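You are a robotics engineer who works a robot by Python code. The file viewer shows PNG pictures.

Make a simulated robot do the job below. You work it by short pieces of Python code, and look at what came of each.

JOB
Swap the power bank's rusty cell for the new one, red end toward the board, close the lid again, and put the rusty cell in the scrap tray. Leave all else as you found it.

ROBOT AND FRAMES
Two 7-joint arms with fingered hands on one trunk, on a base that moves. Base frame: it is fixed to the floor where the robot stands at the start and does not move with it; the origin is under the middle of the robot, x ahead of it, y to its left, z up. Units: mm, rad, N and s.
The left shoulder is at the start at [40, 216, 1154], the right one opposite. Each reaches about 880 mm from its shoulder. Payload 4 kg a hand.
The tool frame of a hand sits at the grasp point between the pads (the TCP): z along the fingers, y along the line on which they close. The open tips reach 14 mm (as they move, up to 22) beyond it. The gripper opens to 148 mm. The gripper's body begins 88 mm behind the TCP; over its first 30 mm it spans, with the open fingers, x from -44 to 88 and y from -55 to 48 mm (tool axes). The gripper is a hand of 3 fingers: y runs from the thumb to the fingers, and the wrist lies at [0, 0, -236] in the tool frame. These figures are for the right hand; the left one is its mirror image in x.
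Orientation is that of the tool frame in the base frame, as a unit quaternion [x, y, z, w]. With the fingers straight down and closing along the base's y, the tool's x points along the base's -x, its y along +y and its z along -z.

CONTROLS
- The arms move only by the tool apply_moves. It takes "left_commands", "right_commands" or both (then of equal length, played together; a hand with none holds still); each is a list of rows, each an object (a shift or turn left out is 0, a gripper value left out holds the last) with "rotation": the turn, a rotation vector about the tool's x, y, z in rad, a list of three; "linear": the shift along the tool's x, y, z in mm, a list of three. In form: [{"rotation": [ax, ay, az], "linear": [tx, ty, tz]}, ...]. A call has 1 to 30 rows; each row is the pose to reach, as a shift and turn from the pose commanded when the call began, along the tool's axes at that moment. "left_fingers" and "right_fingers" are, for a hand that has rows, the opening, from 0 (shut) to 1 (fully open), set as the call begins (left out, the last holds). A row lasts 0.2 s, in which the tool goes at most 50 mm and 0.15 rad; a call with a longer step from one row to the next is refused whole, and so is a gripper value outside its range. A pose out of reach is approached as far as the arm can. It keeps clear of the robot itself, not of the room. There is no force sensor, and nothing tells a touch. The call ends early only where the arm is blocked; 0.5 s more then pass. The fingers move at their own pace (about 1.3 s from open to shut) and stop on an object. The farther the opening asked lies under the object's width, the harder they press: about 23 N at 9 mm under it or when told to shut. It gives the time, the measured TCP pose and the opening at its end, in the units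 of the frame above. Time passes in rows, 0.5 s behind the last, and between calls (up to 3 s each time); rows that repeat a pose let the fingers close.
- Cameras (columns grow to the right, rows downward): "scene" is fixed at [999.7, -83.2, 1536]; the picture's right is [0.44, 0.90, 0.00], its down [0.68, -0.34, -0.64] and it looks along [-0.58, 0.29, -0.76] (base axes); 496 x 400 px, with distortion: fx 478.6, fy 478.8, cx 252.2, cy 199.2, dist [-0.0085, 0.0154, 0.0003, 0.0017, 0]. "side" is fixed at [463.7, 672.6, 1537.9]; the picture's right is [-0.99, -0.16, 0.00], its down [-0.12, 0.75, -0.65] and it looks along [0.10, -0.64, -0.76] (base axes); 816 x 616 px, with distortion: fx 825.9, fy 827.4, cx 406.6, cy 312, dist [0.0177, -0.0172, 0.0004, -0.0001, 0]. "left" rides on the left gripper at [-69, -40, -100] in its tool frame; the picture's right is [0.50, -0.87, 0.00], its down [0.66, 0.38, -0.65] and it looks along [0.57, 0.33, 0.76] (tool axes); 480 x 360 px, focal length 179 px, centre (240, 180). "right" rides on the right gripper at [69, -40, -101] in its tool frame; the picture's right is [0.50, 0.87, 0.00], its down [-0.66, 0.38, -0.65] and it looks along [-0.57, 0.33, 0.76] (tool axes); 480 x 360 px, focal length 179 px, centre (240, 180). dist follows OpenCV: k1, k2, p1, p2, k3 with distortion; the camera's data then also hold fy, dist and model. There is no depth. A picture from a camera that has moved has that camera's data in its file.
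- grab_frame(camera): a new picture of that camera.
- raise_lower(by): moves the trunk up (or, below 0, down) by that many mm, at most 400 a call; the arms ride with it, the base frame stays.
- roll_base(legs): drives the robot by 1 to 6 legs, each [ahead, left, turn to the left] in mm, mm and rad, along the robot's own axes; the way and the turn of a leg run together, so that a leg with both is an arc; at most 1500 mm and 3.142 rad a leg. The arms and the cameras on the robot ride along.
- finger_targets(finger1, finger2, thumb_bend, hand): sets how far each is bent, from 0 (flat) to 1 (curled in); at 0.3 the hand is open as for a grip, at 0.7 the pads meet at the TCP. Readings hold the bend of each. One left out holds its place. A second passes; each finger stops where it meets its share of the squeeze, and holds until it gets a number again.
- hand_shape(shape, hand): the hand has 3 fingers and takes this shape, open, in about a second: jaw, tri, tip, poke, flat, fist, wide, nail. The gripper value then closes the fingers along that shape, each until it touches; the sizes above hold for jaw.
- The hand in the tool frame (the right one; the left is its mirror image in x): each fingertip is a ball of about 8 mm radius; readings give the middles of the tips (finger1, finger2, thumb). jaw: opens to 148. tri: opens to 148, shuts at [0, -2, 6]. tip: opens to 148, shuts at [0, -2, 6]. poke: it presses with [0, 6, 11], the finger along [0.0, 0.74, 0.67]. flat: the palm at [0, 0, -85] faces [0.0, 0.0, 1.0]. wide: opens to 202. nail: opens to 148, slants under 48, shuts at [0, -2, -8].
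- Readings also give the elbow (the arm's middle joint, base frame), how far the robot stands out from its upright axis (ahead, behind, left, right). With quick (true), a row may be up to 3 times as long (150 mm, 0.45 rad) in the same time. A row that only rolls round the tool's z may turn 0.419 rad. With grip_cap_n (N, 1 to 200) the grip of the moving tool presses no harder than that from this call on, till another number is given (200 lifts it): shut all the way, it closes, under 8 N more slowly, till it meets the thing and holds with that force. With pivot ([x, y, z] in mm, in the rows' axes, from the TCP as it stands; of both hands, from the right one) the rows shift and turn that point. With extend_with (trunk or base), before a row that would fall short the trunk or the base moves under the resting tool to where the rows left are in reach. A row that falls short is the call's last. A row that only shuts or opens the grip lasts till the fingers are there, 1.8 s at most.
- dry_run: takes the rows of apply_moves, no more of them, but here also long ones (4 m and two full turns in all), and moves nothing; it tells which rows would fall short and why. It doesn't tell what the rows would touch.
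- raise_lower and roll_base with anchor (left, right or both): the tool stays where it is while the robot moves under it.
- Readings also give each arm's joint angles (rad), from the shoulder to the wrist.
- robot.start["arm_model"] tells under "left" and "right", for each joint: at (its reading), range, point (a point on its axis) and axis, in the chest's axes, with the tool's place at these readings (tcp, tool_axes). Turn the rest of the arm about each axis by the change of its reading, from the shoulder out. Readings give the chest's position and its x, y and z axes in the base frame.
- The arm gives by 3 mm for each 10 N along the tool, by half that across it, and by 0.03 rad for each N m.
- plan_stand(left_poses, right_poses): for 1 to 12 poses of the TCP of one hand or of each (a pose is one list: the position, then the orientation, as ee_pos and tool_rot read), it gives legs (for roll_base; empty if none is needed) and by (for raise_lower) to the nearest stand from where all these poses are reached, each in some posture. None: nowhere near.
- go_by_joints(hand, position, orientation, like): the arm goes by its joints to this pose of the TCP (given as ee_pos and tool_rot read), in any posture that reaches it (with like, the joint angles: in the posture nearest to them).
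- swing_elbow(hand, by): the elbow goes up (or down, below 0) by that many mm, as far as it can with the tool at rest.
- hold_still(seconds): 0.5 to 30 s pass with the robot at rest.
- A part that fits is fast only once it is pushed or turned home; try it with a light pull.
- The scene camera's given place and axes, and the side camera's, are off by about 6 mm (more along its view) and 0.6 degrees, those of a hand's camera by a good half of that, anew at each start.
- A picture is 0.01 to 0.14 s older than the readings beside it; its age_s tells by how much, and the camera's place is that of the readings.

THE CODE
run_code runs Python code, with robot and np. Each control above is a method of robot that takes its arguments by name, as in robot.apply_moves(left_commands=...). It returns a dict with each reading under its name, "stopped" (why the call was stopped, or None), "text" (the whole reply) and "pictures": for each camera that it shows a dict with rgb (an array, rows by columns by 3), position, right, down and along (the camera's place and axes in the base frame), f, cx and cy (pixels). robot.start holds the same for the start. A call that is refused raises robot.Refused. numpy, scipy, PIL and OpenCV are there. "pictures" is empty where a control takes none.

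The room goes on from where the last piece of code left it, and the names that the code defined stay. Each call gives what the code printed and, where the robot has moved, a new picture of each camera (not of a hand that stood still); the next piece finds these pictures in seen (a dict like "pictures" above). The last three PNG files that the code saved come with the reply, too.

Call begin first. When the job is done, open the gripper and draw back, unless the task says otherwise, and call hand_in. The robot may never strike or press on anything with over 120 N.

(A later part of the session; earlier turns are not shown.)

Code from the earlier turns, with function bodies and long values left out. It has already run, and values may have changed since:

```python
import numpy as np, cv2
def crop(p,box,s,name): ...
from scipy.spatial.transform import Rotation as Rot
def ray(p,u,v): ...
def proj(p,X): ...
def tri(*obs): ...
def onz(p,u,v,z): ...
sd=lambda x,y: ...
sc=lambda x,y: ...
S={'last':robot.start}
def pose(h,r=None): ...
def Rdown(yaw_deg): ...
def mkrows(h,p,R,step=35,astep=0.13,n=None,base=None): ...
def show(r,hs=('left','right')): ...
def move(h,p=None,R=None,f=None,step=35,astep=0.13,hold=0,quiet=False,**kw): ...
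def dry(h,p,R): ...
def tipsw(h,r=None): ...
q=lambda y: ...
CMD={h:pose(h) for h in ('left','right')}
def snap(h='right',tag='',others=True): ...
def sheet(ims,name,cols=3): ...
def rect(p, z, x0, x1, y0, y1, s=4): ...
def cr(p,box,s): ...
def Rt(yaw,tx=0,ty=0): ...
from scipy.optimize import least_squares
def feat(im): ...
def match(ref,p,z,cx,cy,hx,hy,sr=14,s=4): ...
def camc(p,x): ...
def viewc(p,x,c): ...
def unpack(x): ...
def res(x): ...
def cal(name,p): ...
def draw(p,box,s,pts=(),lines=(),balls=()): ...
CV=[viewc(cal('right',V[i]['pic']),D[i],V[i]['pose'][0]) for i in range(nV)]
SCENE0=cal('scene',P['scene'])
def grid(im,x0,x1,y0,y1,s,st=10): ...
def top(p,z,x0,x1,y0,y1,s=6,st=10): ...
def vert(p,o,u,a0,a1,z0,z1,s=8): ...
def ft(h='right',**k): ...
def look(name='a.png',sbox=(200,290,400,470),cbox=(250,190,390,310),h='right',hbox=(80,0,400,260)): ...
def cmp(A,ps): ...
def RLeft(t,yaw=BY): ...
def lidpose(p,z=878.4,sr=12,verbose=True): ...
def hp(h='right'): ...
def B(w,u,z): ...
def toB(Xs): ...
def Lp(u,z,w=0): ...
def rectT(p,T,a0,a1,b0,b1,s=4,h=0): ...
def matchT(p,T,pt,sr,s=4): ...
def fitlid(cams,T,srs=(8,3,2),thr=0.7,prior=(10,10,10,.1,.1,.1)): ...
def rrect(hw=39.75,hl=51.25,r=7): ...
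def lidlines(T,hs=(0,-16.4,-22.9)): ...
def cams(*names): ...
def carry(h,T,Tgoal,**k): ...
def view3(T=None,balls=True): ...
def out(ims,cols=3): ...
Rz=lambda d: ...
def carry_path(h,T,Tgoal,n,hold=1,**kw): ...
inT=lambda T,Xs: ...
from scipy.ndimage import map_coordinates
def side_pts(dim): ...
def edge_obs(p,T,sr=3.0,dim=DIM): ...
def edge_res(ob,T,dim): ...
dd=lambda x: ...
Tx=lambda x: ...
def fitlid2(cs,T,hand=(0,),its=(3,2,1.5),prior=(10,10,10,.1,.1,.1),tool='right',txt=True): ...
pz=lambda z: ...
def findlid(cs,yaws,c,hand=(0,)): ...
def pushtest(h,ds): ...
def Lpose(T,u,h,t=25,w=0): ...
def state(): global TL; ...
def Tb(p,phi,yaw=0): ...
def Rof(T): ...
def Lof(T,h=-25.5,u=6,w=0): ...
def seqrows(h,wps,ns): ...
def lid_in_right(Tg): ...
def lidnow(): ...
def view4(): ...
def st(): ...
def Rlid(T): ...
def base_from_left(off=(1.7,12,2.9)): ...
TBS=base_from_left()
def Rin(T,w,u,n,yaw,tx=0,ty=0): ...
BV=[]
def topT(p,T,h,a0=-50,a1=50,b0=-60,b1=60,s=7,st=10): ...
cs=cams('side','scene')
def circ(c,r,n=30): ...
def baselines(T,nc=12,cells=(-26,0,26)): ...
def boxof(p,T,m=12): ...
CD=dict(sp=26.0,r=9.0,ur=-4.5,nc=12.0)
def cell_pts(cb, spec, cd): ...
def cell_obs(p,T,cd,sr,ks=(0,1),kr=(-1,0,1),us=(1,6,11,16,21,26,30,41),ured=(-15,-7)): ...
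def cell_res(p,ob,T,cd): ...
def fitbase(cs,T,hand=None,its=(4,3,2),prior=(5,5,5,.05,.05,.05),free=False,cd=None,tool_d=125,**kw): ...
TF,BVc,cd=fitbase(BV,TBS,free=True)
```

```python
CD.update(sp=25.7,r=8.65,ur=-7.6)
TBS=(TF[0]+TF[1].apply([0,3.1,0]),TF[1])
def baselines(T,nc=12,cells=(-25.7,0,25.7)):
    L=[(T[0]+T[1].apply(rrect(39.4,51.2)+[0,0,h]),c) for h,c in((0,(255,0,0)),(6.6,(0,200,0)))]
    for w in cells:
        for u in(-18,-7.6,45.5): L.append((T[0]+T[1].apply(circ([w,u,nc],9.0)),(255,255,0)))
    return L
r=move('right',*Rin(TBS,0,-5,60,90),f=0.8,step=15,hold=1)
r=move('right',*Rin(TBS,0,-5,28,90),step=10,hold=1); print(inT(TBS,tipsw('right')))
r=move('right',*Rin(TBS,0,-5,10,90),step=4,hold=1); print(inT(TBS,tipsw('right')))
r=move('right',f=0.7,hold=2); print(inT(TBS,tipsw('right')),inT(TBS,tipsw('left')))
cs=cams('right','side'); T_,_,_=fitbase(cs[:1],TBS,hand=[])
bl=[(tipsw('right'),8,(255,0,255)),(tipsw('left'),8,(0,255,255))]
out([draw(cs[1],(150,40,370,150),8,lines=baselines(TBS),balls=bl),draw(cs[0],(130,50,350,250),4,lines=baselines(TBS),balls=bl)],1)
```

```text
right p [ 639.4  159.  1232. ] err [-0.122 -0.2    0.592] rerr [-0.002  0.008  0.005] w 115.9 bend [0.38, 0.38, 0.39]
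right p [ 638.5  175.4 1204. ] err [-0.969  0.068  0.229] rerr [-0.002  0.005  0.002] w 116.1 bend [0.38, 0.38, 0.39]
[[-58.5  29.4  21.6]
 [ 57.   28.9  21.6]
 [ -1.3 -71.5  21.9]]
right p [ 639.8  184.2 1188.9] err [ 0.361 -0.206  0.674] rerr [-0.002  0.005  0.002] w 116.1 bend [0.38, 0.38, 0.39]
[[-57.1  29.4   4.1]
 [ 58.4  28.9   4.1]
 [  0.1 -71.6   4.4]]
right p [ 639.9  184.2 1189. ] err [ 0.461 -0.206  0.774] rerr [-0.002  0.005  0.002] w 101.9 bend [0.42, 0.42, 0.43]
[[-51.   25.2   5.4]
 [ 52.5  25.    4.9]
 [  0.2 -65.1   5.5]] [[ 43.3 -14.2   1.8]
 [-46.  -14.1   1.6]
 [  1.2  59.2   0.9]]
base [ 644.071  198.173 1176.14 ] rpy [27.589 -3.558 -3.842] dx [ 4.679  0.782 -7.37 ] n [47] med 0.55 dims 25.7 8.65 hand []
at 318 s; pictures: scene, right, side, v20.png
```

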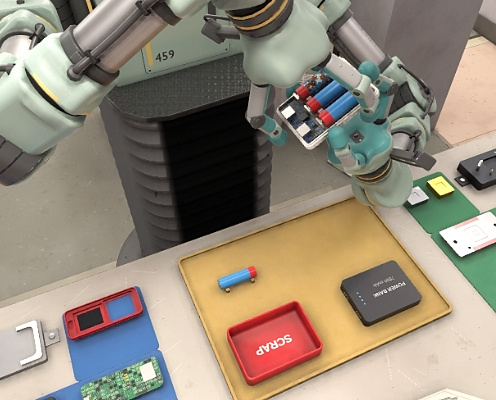

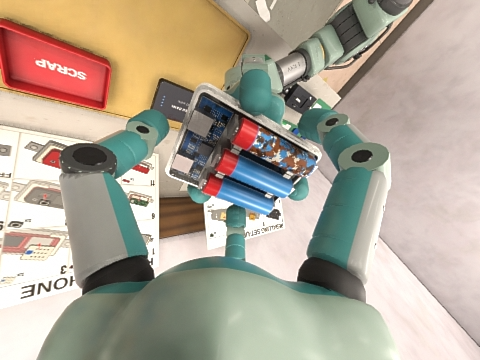

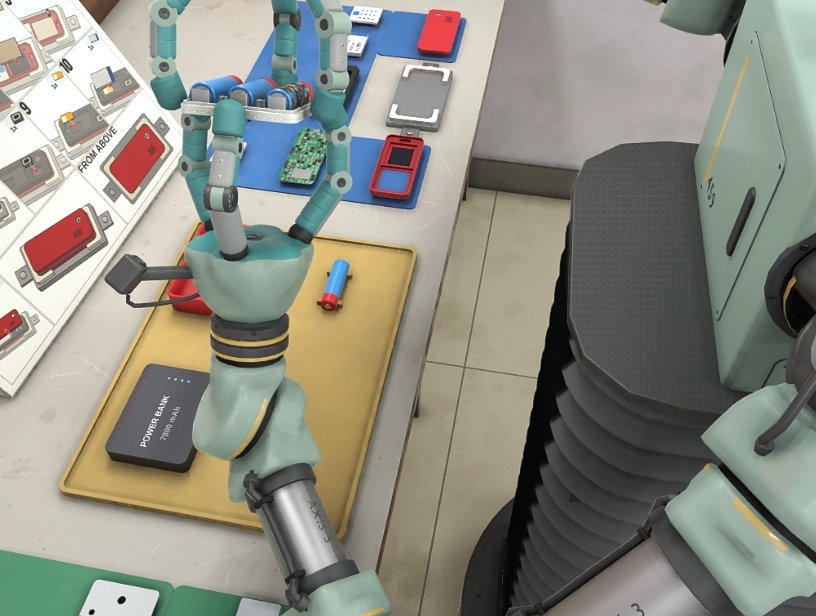

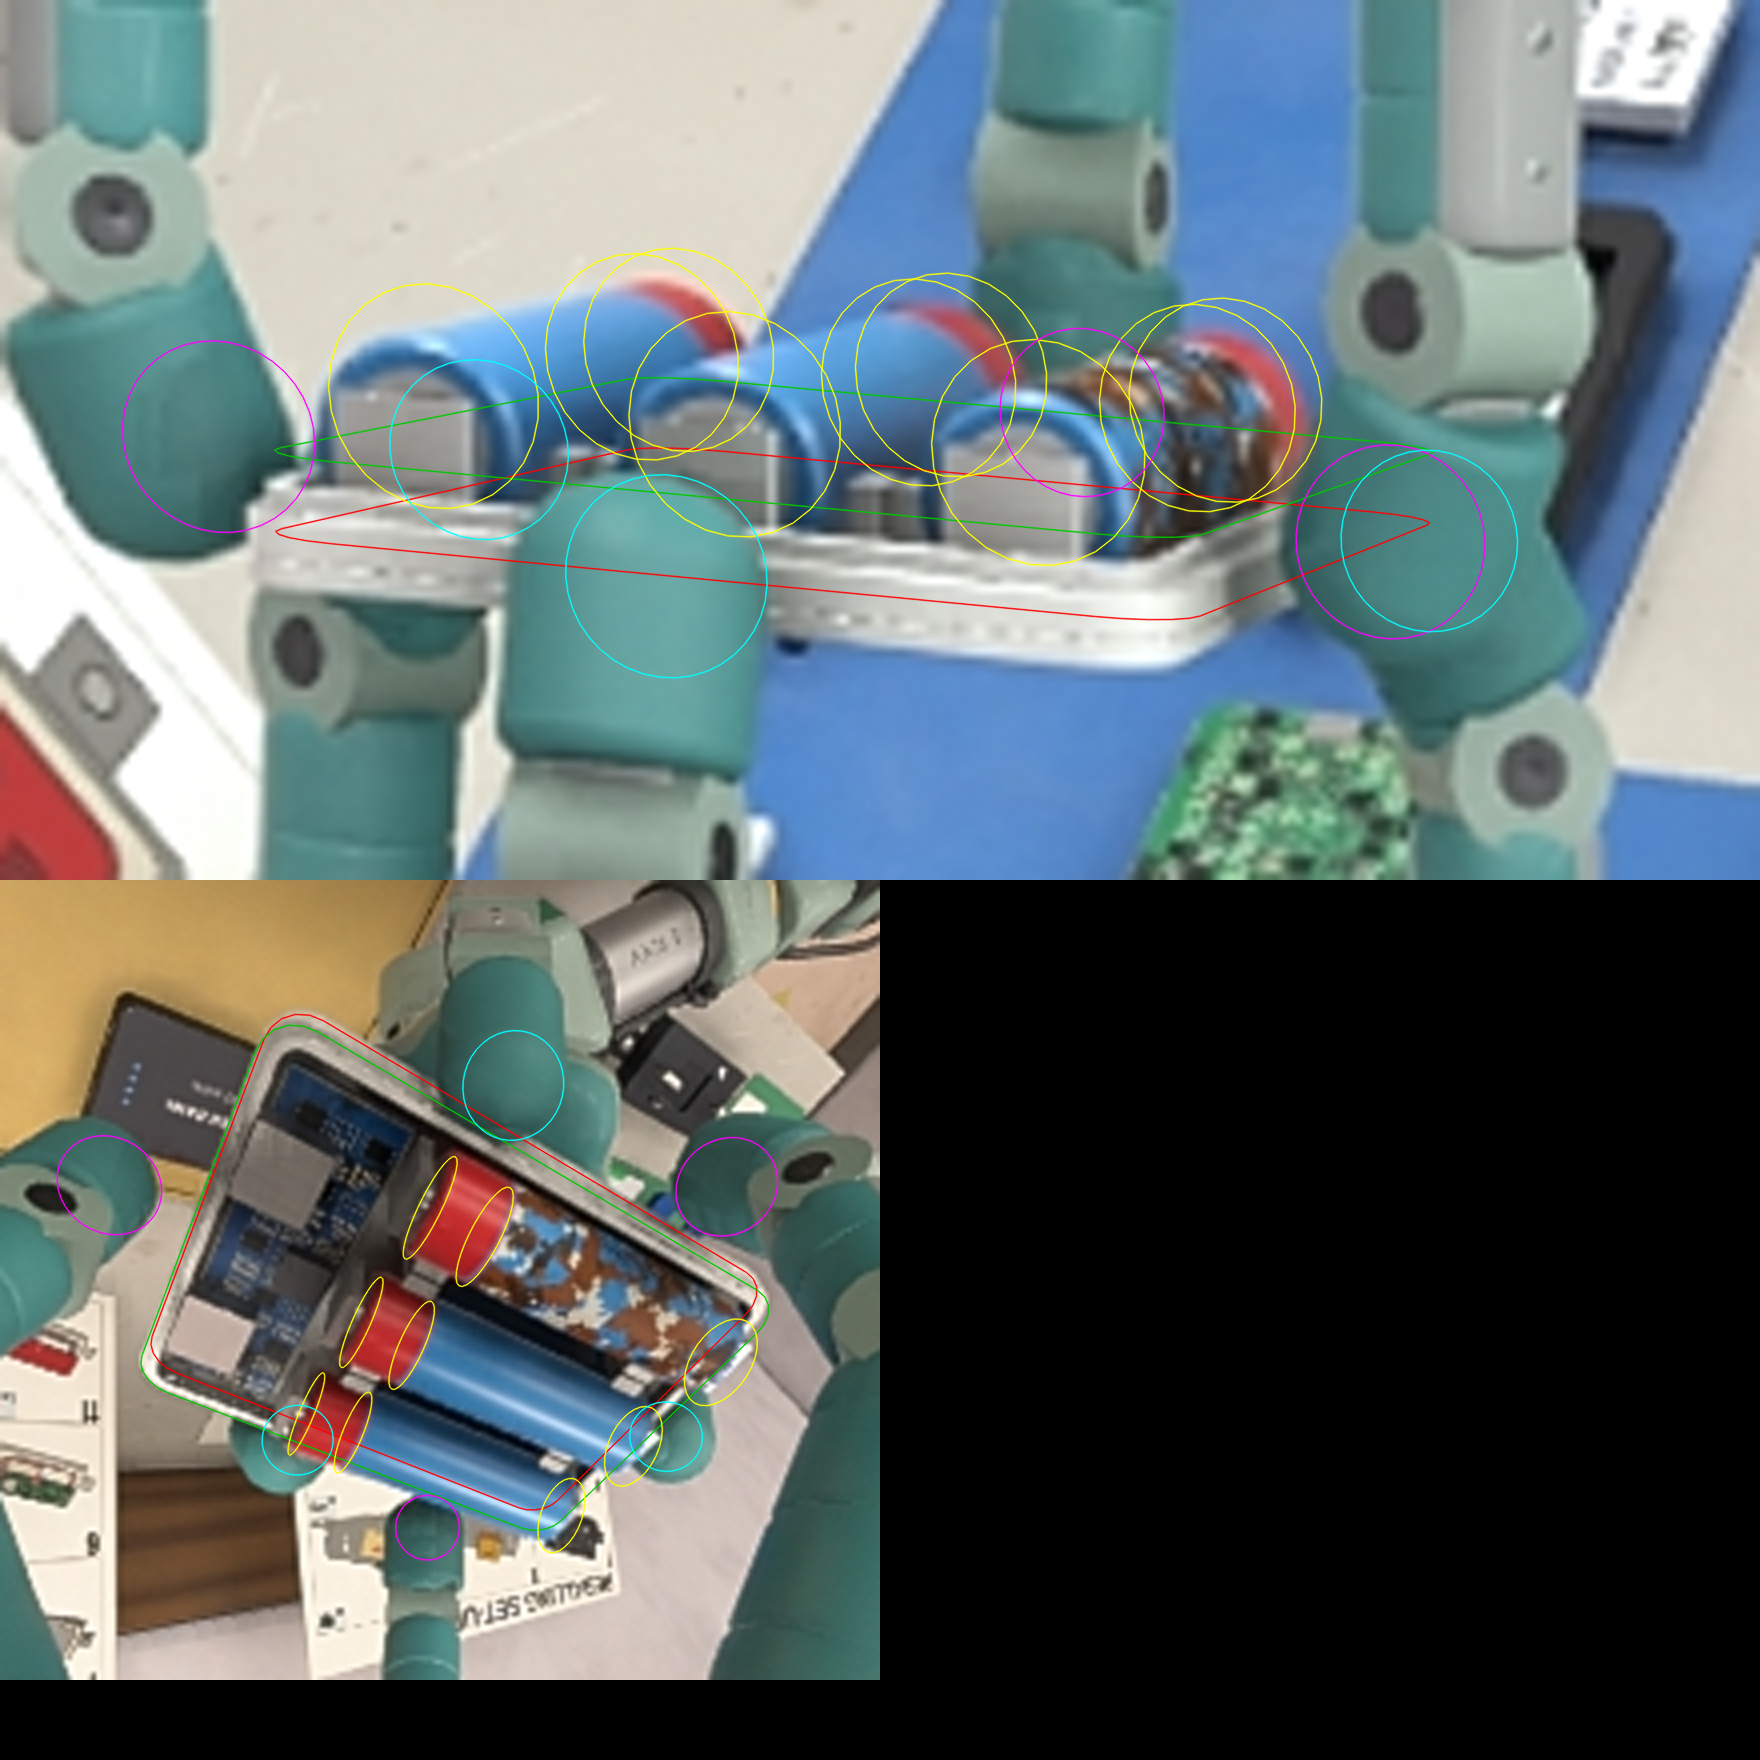

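```python
TBS=(TBS[0]+TBS[1].apply([0,0,-2.3]),TBS[1]*Rot.from_rotvec([-0.012,0,0]))
r=move('right',*Rin(TBS,-0.5,-5,8.0,90),step=2,hold=1)
r=move('right',f=0.655,hold=2); print(inT(TBS,tipsw('right')),inT(TBS,tipsw('left')))
cs=cams('right','side','left')
bl=[(tipsw('right'),8,(255,0,255))]
out([cr(cs[1],(150,40,370,150),8),draw(cs[0],(130,50,350,250),4,lines=baselines(TBS),balls=bl)],1)
```

```text
right p [ 640.2  186.5 1185.4] err [ 1.268 -0.125  0.788] rerr [0.001 0.005 0.002] w 101.9 bend [0.42, 0.42, 0.43]
right p [ 640.2  186.6 1185.4] err [ 1.268 -0.025  0.788] rerr [0.001 0.005 0.002] w 97.9 bend [0.44, 0.44, 0.44]
[[-47.3  24.4   2.7]
 [ 50.2  24.6   2.4]
 [  1.4 -61.1   2.3]] [[ 43.3 -14.2   4. ]
 [-46.  -14.2   3.8]
 [  1.2  59.2   3.9]]
at 321 s; pictures: scene, right, side, v21.png
```

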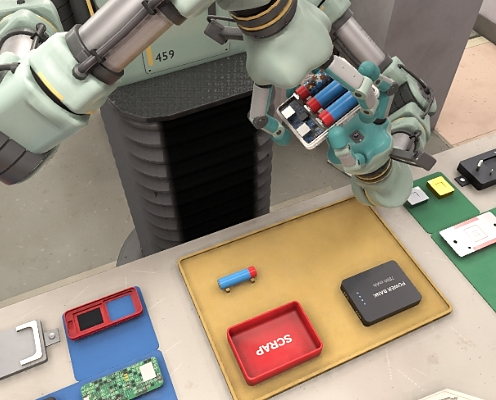

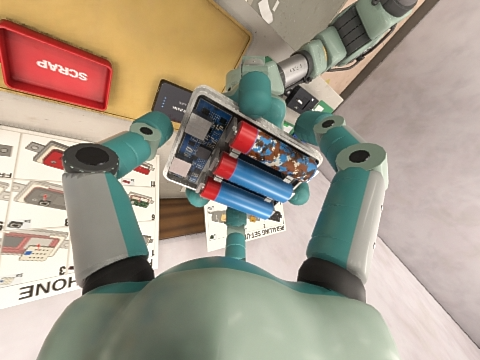

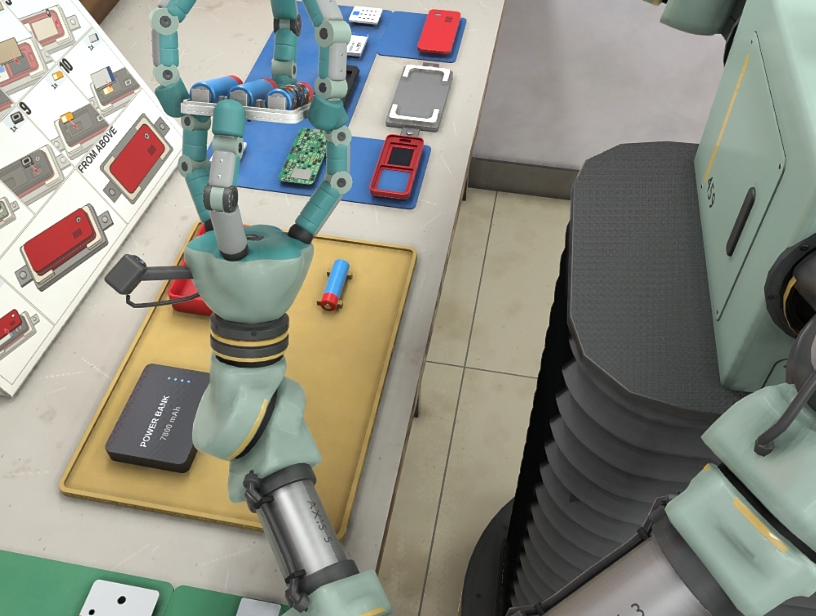

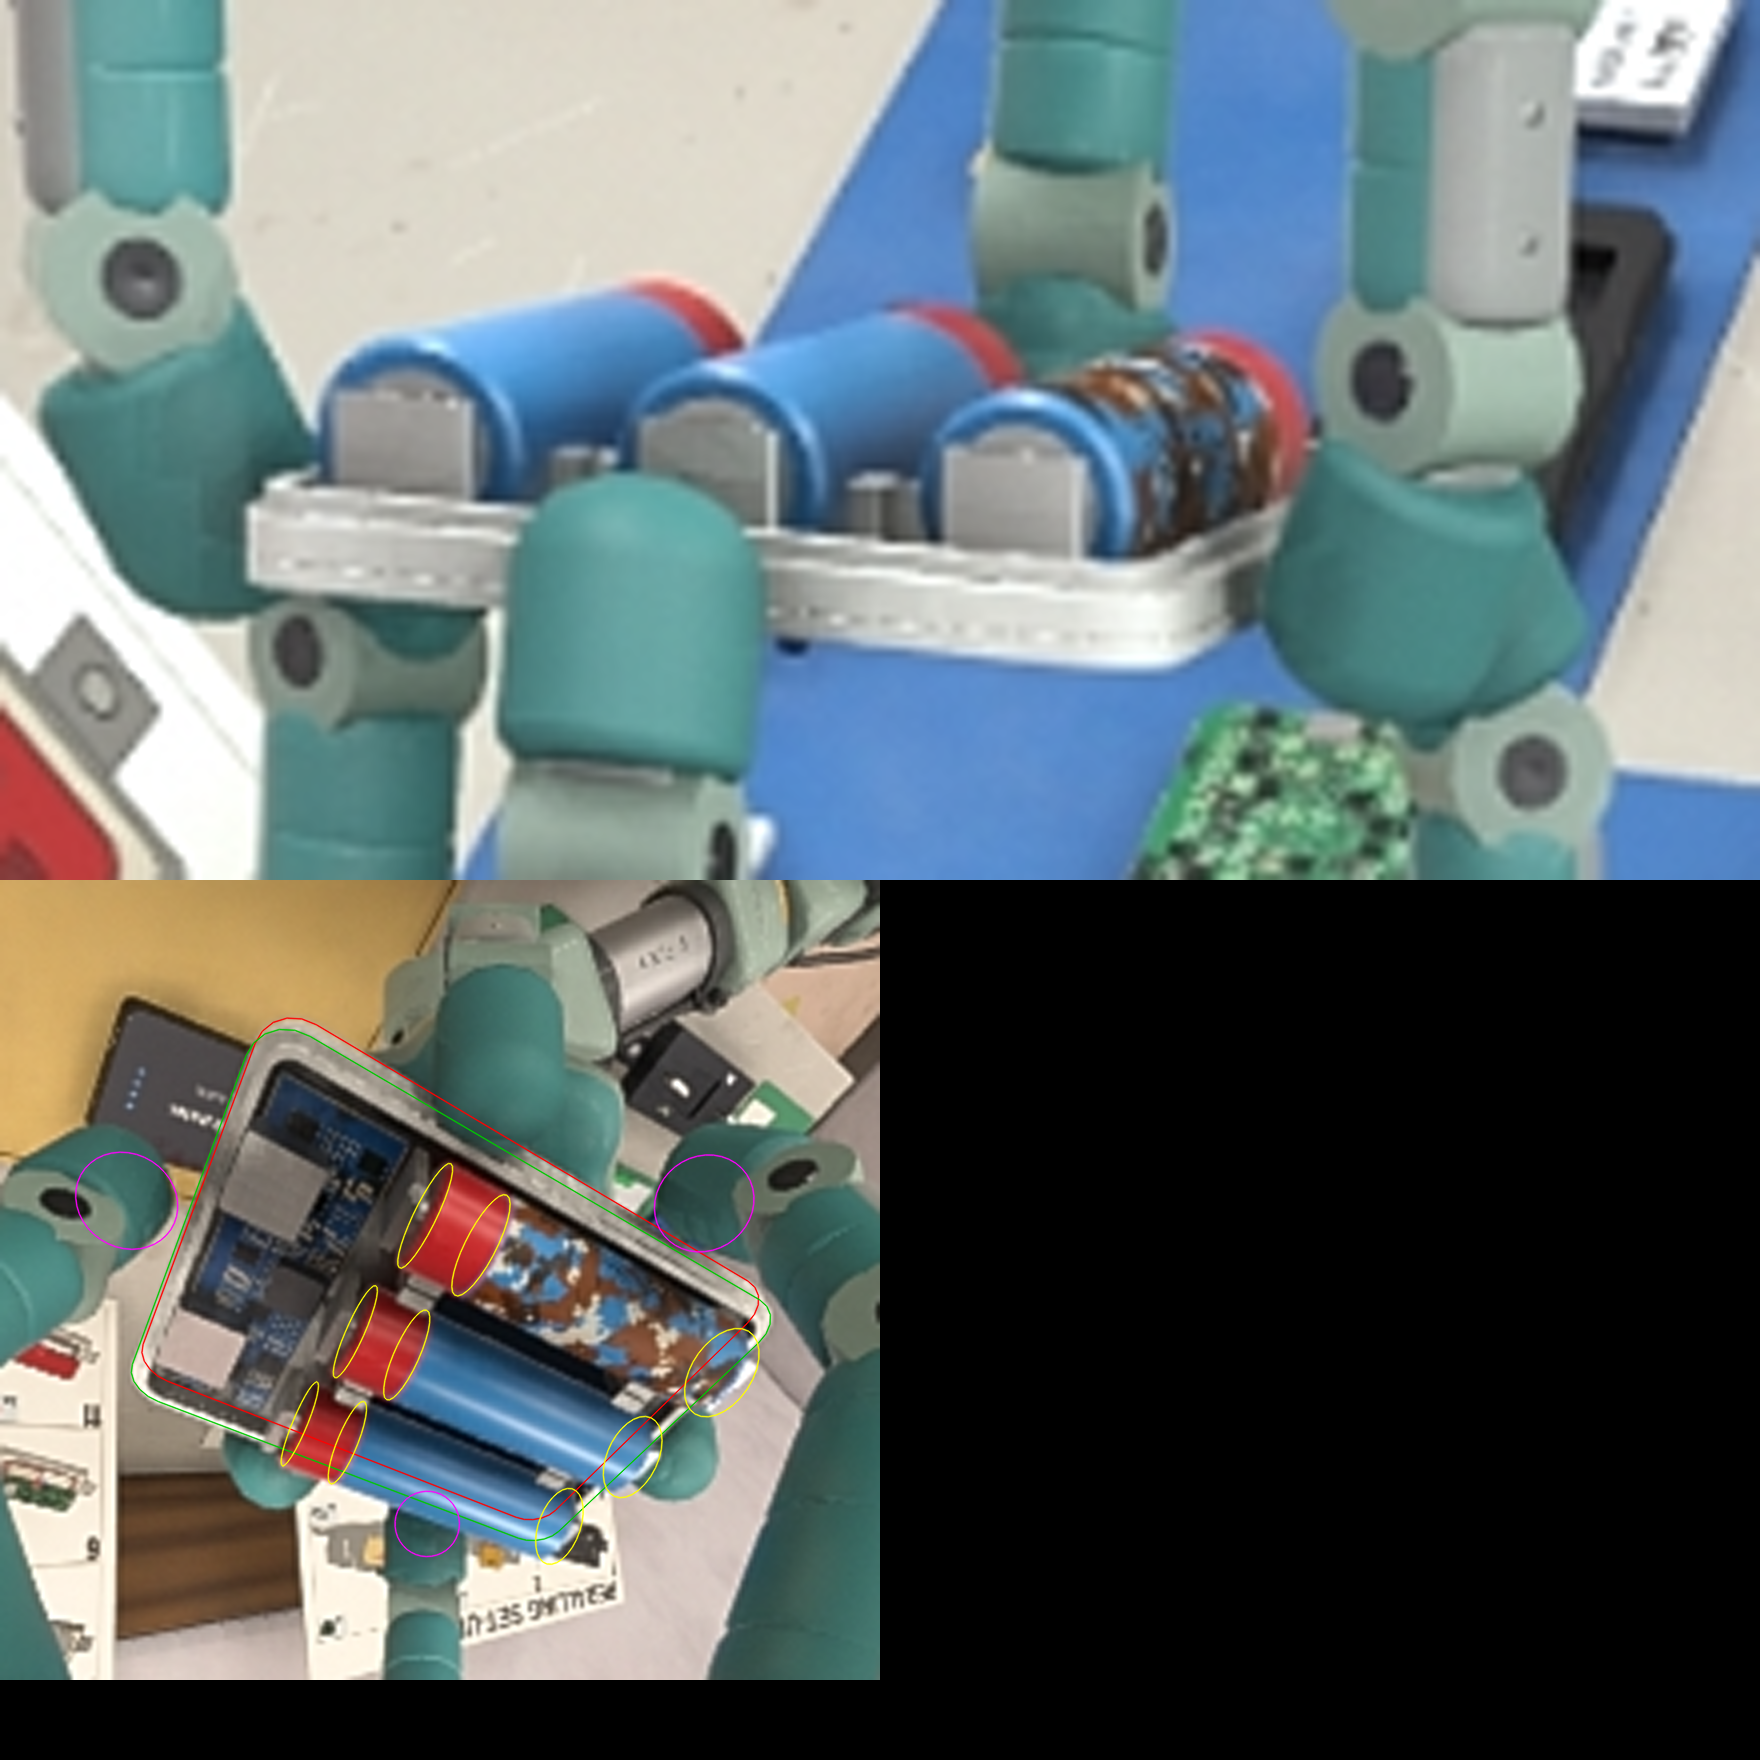

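```python
nB=TBS[1].apply([0,0,1.])
r=move('right',CMD['right'][0]+nB*0.5+[-1,0,0],hold=0)
r=move('right',f=0.0,hold=6); print(r['right_fingertips'],r['left_fingertips'])
pR=CMD['right'][0].copy()
def errs():
    r=S['last']; print('  errn L %.1f R %.1f'%((pose('left')[0]-CMD['left'][0])@nB,(pose('right')[0]-CMD['right'][0])@nB),r['left_fingertips'],r['right_fingertips'])
errs(); a0=cams('side')[0]
r=move('right',pR+nB*4,step=2,hold=1,quiet=True); errs(); a1=cams('side')[0]
r=move('right',pR,step=2,hold=1,quiet=True); errs()
out([cr(a0,(150,40,370,150),7),cr(a1,(150,40,370,150),7)],1)
```

```text
right p [ 637.1  185.7 1185.8] err [-0.833 -0.678  0.753] rerr [0.001 0.005 0.002] w 97.7 bend [0.44, 0.44, 0.44]
right p [ 637.5  187.  1185.3] err [-0.433  0.622  0.253] rerr [-0.007  0.005  0.002] w 81.6 bend [0.48, 0.47, 0.48]
[[42.9, 21.5, 5.8], [-46.7, 23.0, 6.4], [0.1, -47.4, 5.5]] [[-42.9, 27.2, 5.7], [45.5, 27.2, 6.8], [-0.4, -46.0, 5.0]]
  errn L -0.8 R -0.1 [[-42.9, 27.2, 5.7], [45.5, 27.2, 6.8], [-0.4, -46.0, 5.0]] [[42.9, 21.5, 5.8], [-46.7, 23.0, 6.4], [0.1, -47.4, 5.5]]
  errn L 0.8 R -1.2 [[-42.8, 26.3, 5.4], [45.5, 27.2, 6.8], [0.7, -46.7, 6.3]] [[42.9, 21.5, 5.8], [-46.7, 23.0, 6.4], [0.1, -47.4, 5.5]]
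  errn L 1.2 R 0.2 [[-42.8, 26.3, 5.4], [45.5, 27.2, 6.8], [0.5, -46.6, 6.0]] [[44.0, 23.1, 5.9], [-45.8, 24.2, 6.1], [0.1, -47.4, 5.5]]
at 326 s; pictures: scene, right, side, v22.png
```

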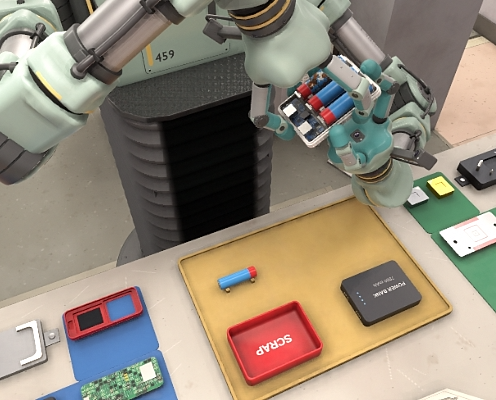

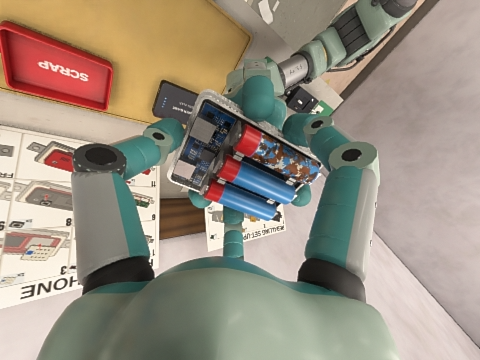

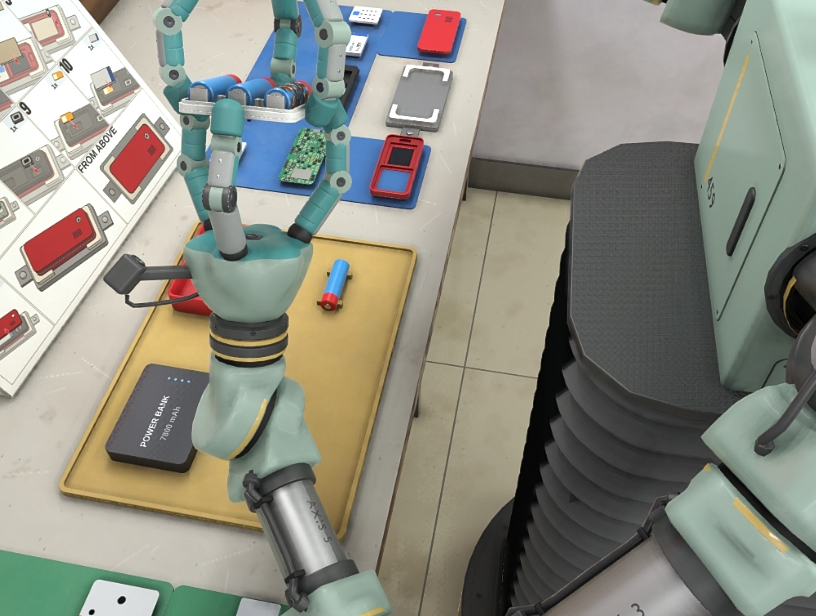

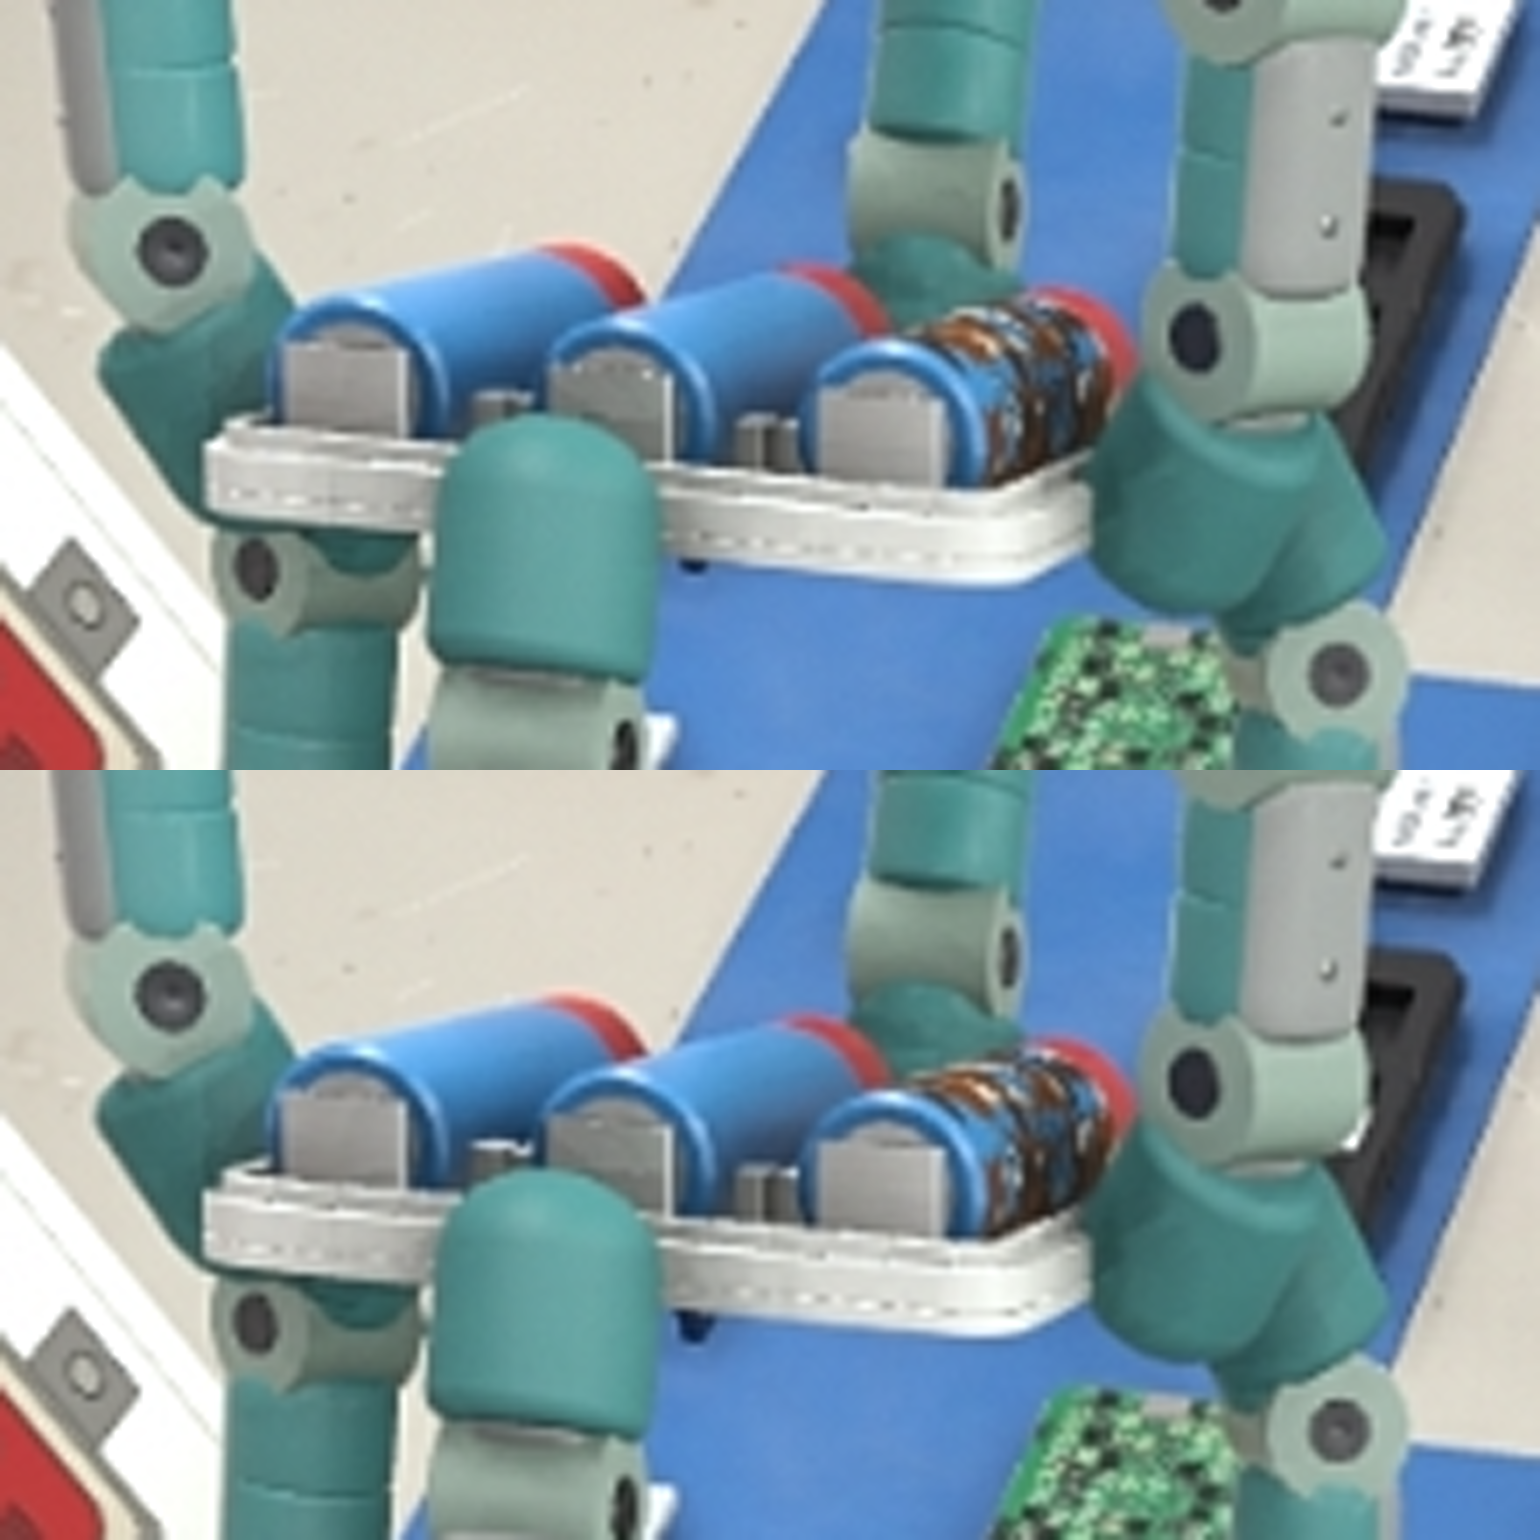

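```python
pr,Rr=pose('right'); 
r=move('left',f=0.8,hold=3); print(r['left_fingertips'],r['right_fingertips'])
r=move('right',pR+nB*30,step=6,hold=0)
r=move('right',pR+nB*60+[0,-40,0],step=15,hold=0); print(r['right_fingertips'])
r=move('left',[640,270,1195],RLeft(-52,0),step=25,hold=0)
r=move('left',[640,350,1200],RLeft(-35,0),step=30,hold=0); print(r['left_elbow'])
r=move('left',[640,420,1150],RLeft(0,0),step=30,hold=0); print(r['left_elbow'])
r=move('left',[640,450,1040],RLeft(28,0),step=30,hold=0); print(r['left_elbow'],r['right_fingertips'])
r=move('right',[642,200,1050],Rdown(88),step=20,astep=0.06,hold=0)
r=move('right',[642,212,900],Rdown(88),step=20,hold=1); print(r['right_fingertips'])
```

```text
left p [ 639.8  206.8 1185.6] err [-0.2   -1.146 -0.316] rerr [ 0.005  0.001 -0.002] w 120.2 bend [0.38, 0.38, 0.38]
[[-58.2, 34.3, 6.0], [58.5, 33.6, 5.7], [-0.4, -66.6, 6.0]] [[43.2, 24.9, 6.4], [-46.5, 25.5, 5.7], [-0.3, -46.3, 6.1]]
right p [ 638.6  170.7 1212.4] err [ 0.619 -0.866  1.264] rerr [-0.003  0.002 -0.001] w 81.3 bend [0.47, 0.46, 0.5]
right p [ 638.3  116.2 1237.8] err [ 0.27  -0.555  0.576] rerr [-0.003  0.004 -0.001] w 81.0 bend [0.47, 0.46, 0.5]
[[43.2, 24.9, 6.4], [-46.5, 25.5, 5.7], [-0.3, -46.3, 6.1]]
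left p [ 641.1  268.6 1193.8] err [ 1.1 -1.4 -1.2] rerr [ 0.001  0.    -0.   ] w 120.2 bend [0.38, 0.38, 0.38]
left p [ 642.1  348.5 1200.9] err [ 2.1 -1.5  0.9] rerr [0.005 0.002 0.001] w 120.2 bend [0.38, 0.38, 0.38]
[391.3, 672.2, 1058.8]
left p [ 642.1  418.4 1151.4] err [ 2.1 -1.6  1.4] rerr [0.003 0.001 0.004] w 120.2 bend [0.38, 0.38, 0.38]
[363.8, 698.8, 1126.1]
left p [ 640.1  449.7 1039.9] err [ 0.1 -0.3 -0.1] rerr [0.002 0.002 0.003] w 120.2 bend [0.38, 0.38, 0.38]
[359.6, 698.5, 1139.7] [[42.8, 25.3, 5.6], [-46.5, 25.5, 5.7], [-0.3, -46.3, 6.1]]
right p [ 640.6  201.4 1050.4] err [-1.4  1.4  0.4] rerr [-0.004 -0.004 -0.005] w 80.5 bend [0.47, 0.46, 0.5]
right p [642.2 211.7 899.1] err [ 0.2 -0.3 -0.9] rerr [-0.    -0.004 -0.001] w 80.5 bend [0.47, 0.46, 0.5]
[[42.8, 25.3, 5.6], [-46.5, 25.5, 5.7], [0.5, -44.7, 6.1]]
at 343 s; pictures: scene, right, left, side
```

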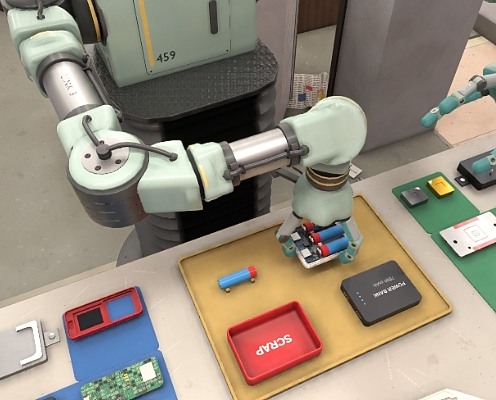

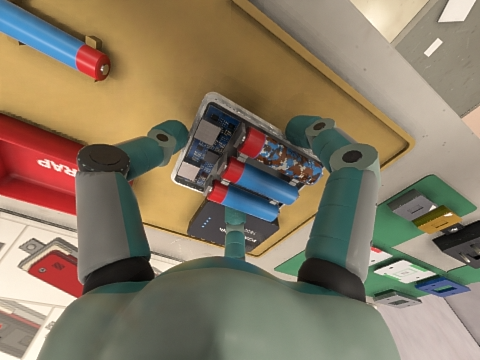

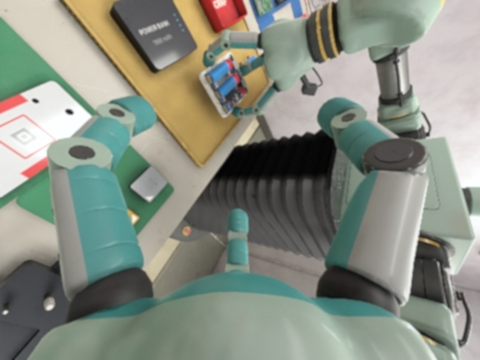

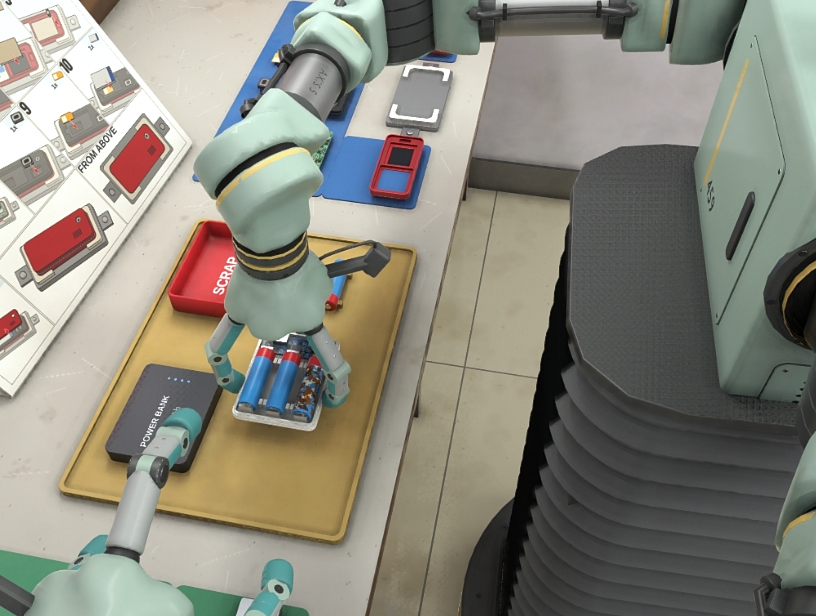

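```python
r=move('right',[642,212,874],step=6,hold=1)
for z in (871,869,867.5):
    r=move('right',[642,212,z],step=1.5,hold=1)
    if pose('right')[0][2]-z>1.5: break
r=move('right',f=0.68,hold=3); print(r['right_fingertips'])
r=move('right',CMD['right'][0]+[0,0,45],step=8,hold=1)
BV=[hp()]
for p,y in [([642,245,915],150),([630,230,915],200),([660,225,912],90),([630,218,915],55)]:
    r=move('right',p,Rdown(y),f=1.0,hold=1,quiet=True); BV.append(hp())
r=move('right',[640,100,950],Rdown(150),hold=1,quiet=True)
cs=cams('side','scene')
TB0=(np.array([644,222,855.5]),Rz(-2))
out([topT(BV[1],TB0,12),topT(BV[3],TB0,12),topT(cs[0],TB0,12),topT(cs[1],TB0,12)],2)
```

```text
right p [640.8 212.  875.1] err [-1.2  0.   1.1] rerr [-0.    -0.004 -0.001] w 80.5 bend [0.47, 0.46, 0.5]
right p [642.1 211.6 871.8] err [ 0.1 -0.4  0.8] rerr [-0.    -0.004 -0.001] w 80.5 bend [0.47, 0.46, 0.5]
right p [642.1 211.  870. ] err [ 0.1 -1.   1. ] rerr [-0.    -0.002 -0.003] w 80.4 bend [0.47, 0.46, 0.5]
right p [642.1 211.2 869.7] err [ 0.1 -0.8  2.2] rerr [ 0.002  0.006 -0.003] w 80.4 bend [0.47, 0.46, 0.5]
right p [640.8 212.1 870. ] err [-1.2  0.1  2.5] rerr [ 0.002 -0.     0.001] w 94.9 bend [0.45, 0.48, 0.44]
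[[46.2, 26.6, 5.9], [-43.5, 24.0, 6.1], [-0.3, -50.6, 6.5]]
right p [642.2 211.  913.1] err [ 0.2 -1.   0.6] rerr [ 0.     0.    -0.005] w 101.9 bend [0.43, 0.43, 0.42]
at 364 s; pictures: scene, right, side, v23.png
```

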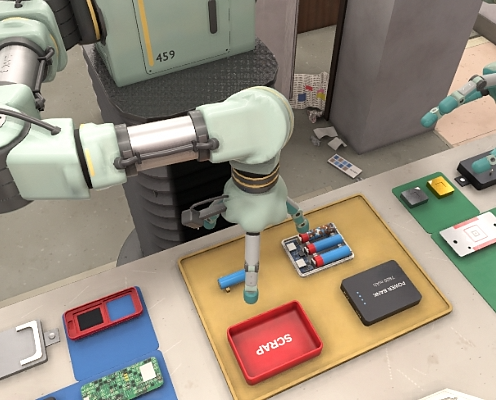

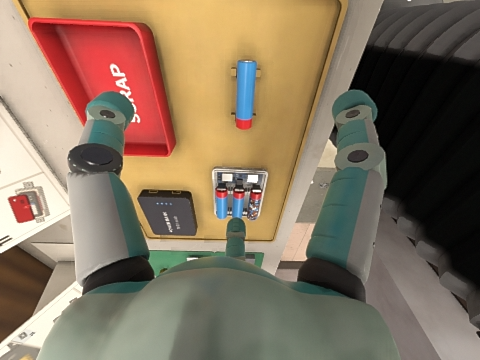

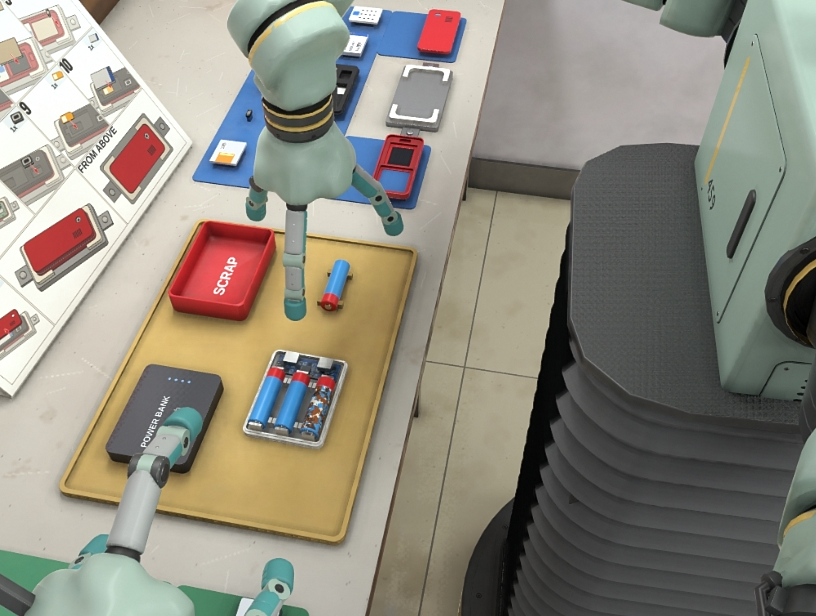

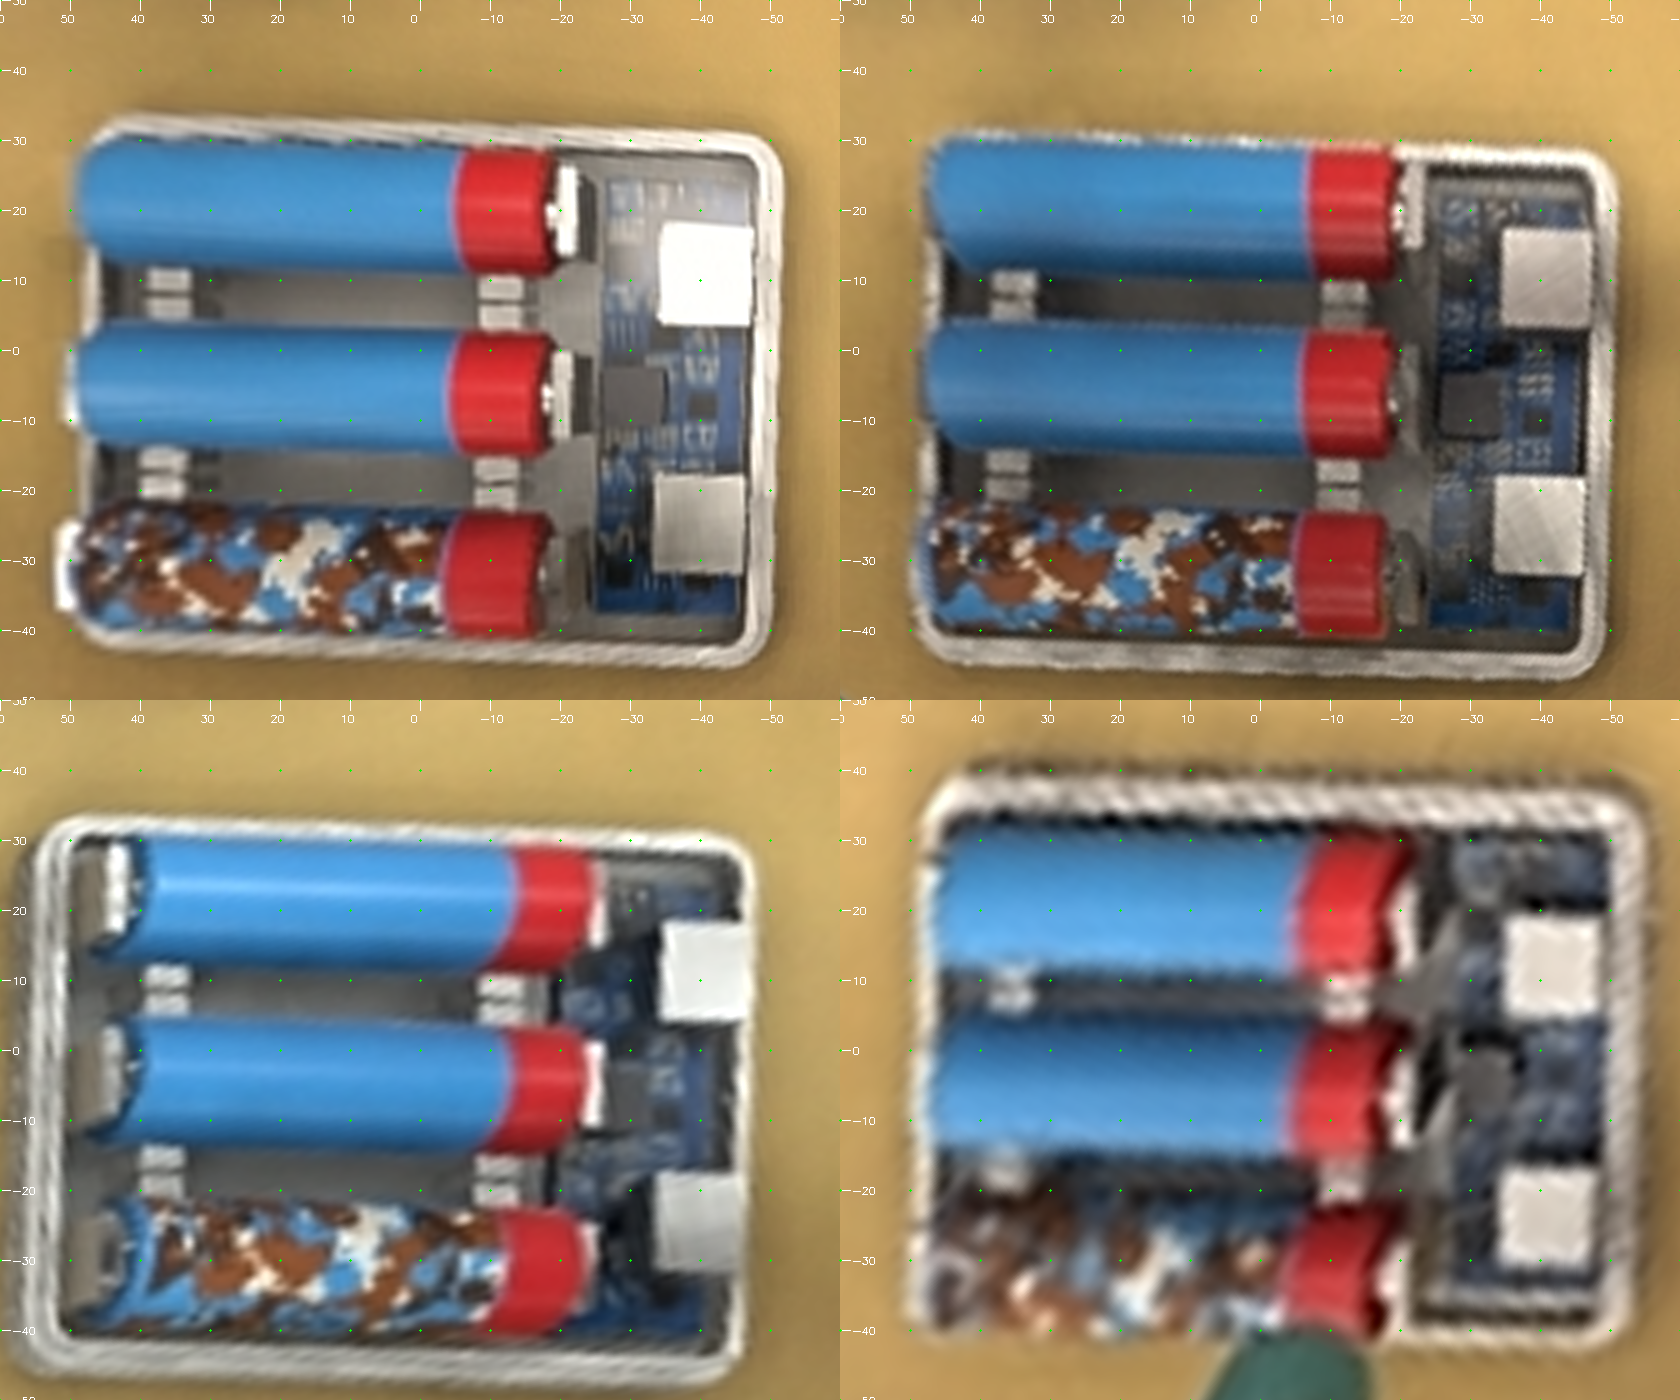

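```python
TB0=(np.array([638.6,222,855.5]),Rz(-3.4))
TBS,BVc,cd=fitbase(BV+cs,TB0,hand=list(range(len(BV))),prior=(5,5,3,.002,.002,.05),free=True)
out([draw(p,boxof(p,TBS),6,lines=baselines(TBS)) for p in (BVc[1],BVc[3],BVc[4],BVc[5])],2)
NC=hp()
out([top(NC,865,605,665,30,120,8),top(cs[0],865,605,665,30,120,8),top(SCENE0,865,605,665,30,120,8),top(CV[11],865,605,665,30,120,8)],2)
```

```text
base [638.406 221.908 855.248] rpy [ 0.079  0.031 -3.502] dx [-0.189 -0.103 -0.252] n [55, 58, 53, 53, 48, 52, 52] med 0.29 dims 25.92 8.71 hand [[-0.5, -0.1, 0.2], [0.4, -0.5, -0.2], [-0.5, 0.0, -0.4], [0.0, -0.4, 1.7], [0.1, 0.1, 0.1]]
at 364 s; pictures: v24.png, v25.png
```

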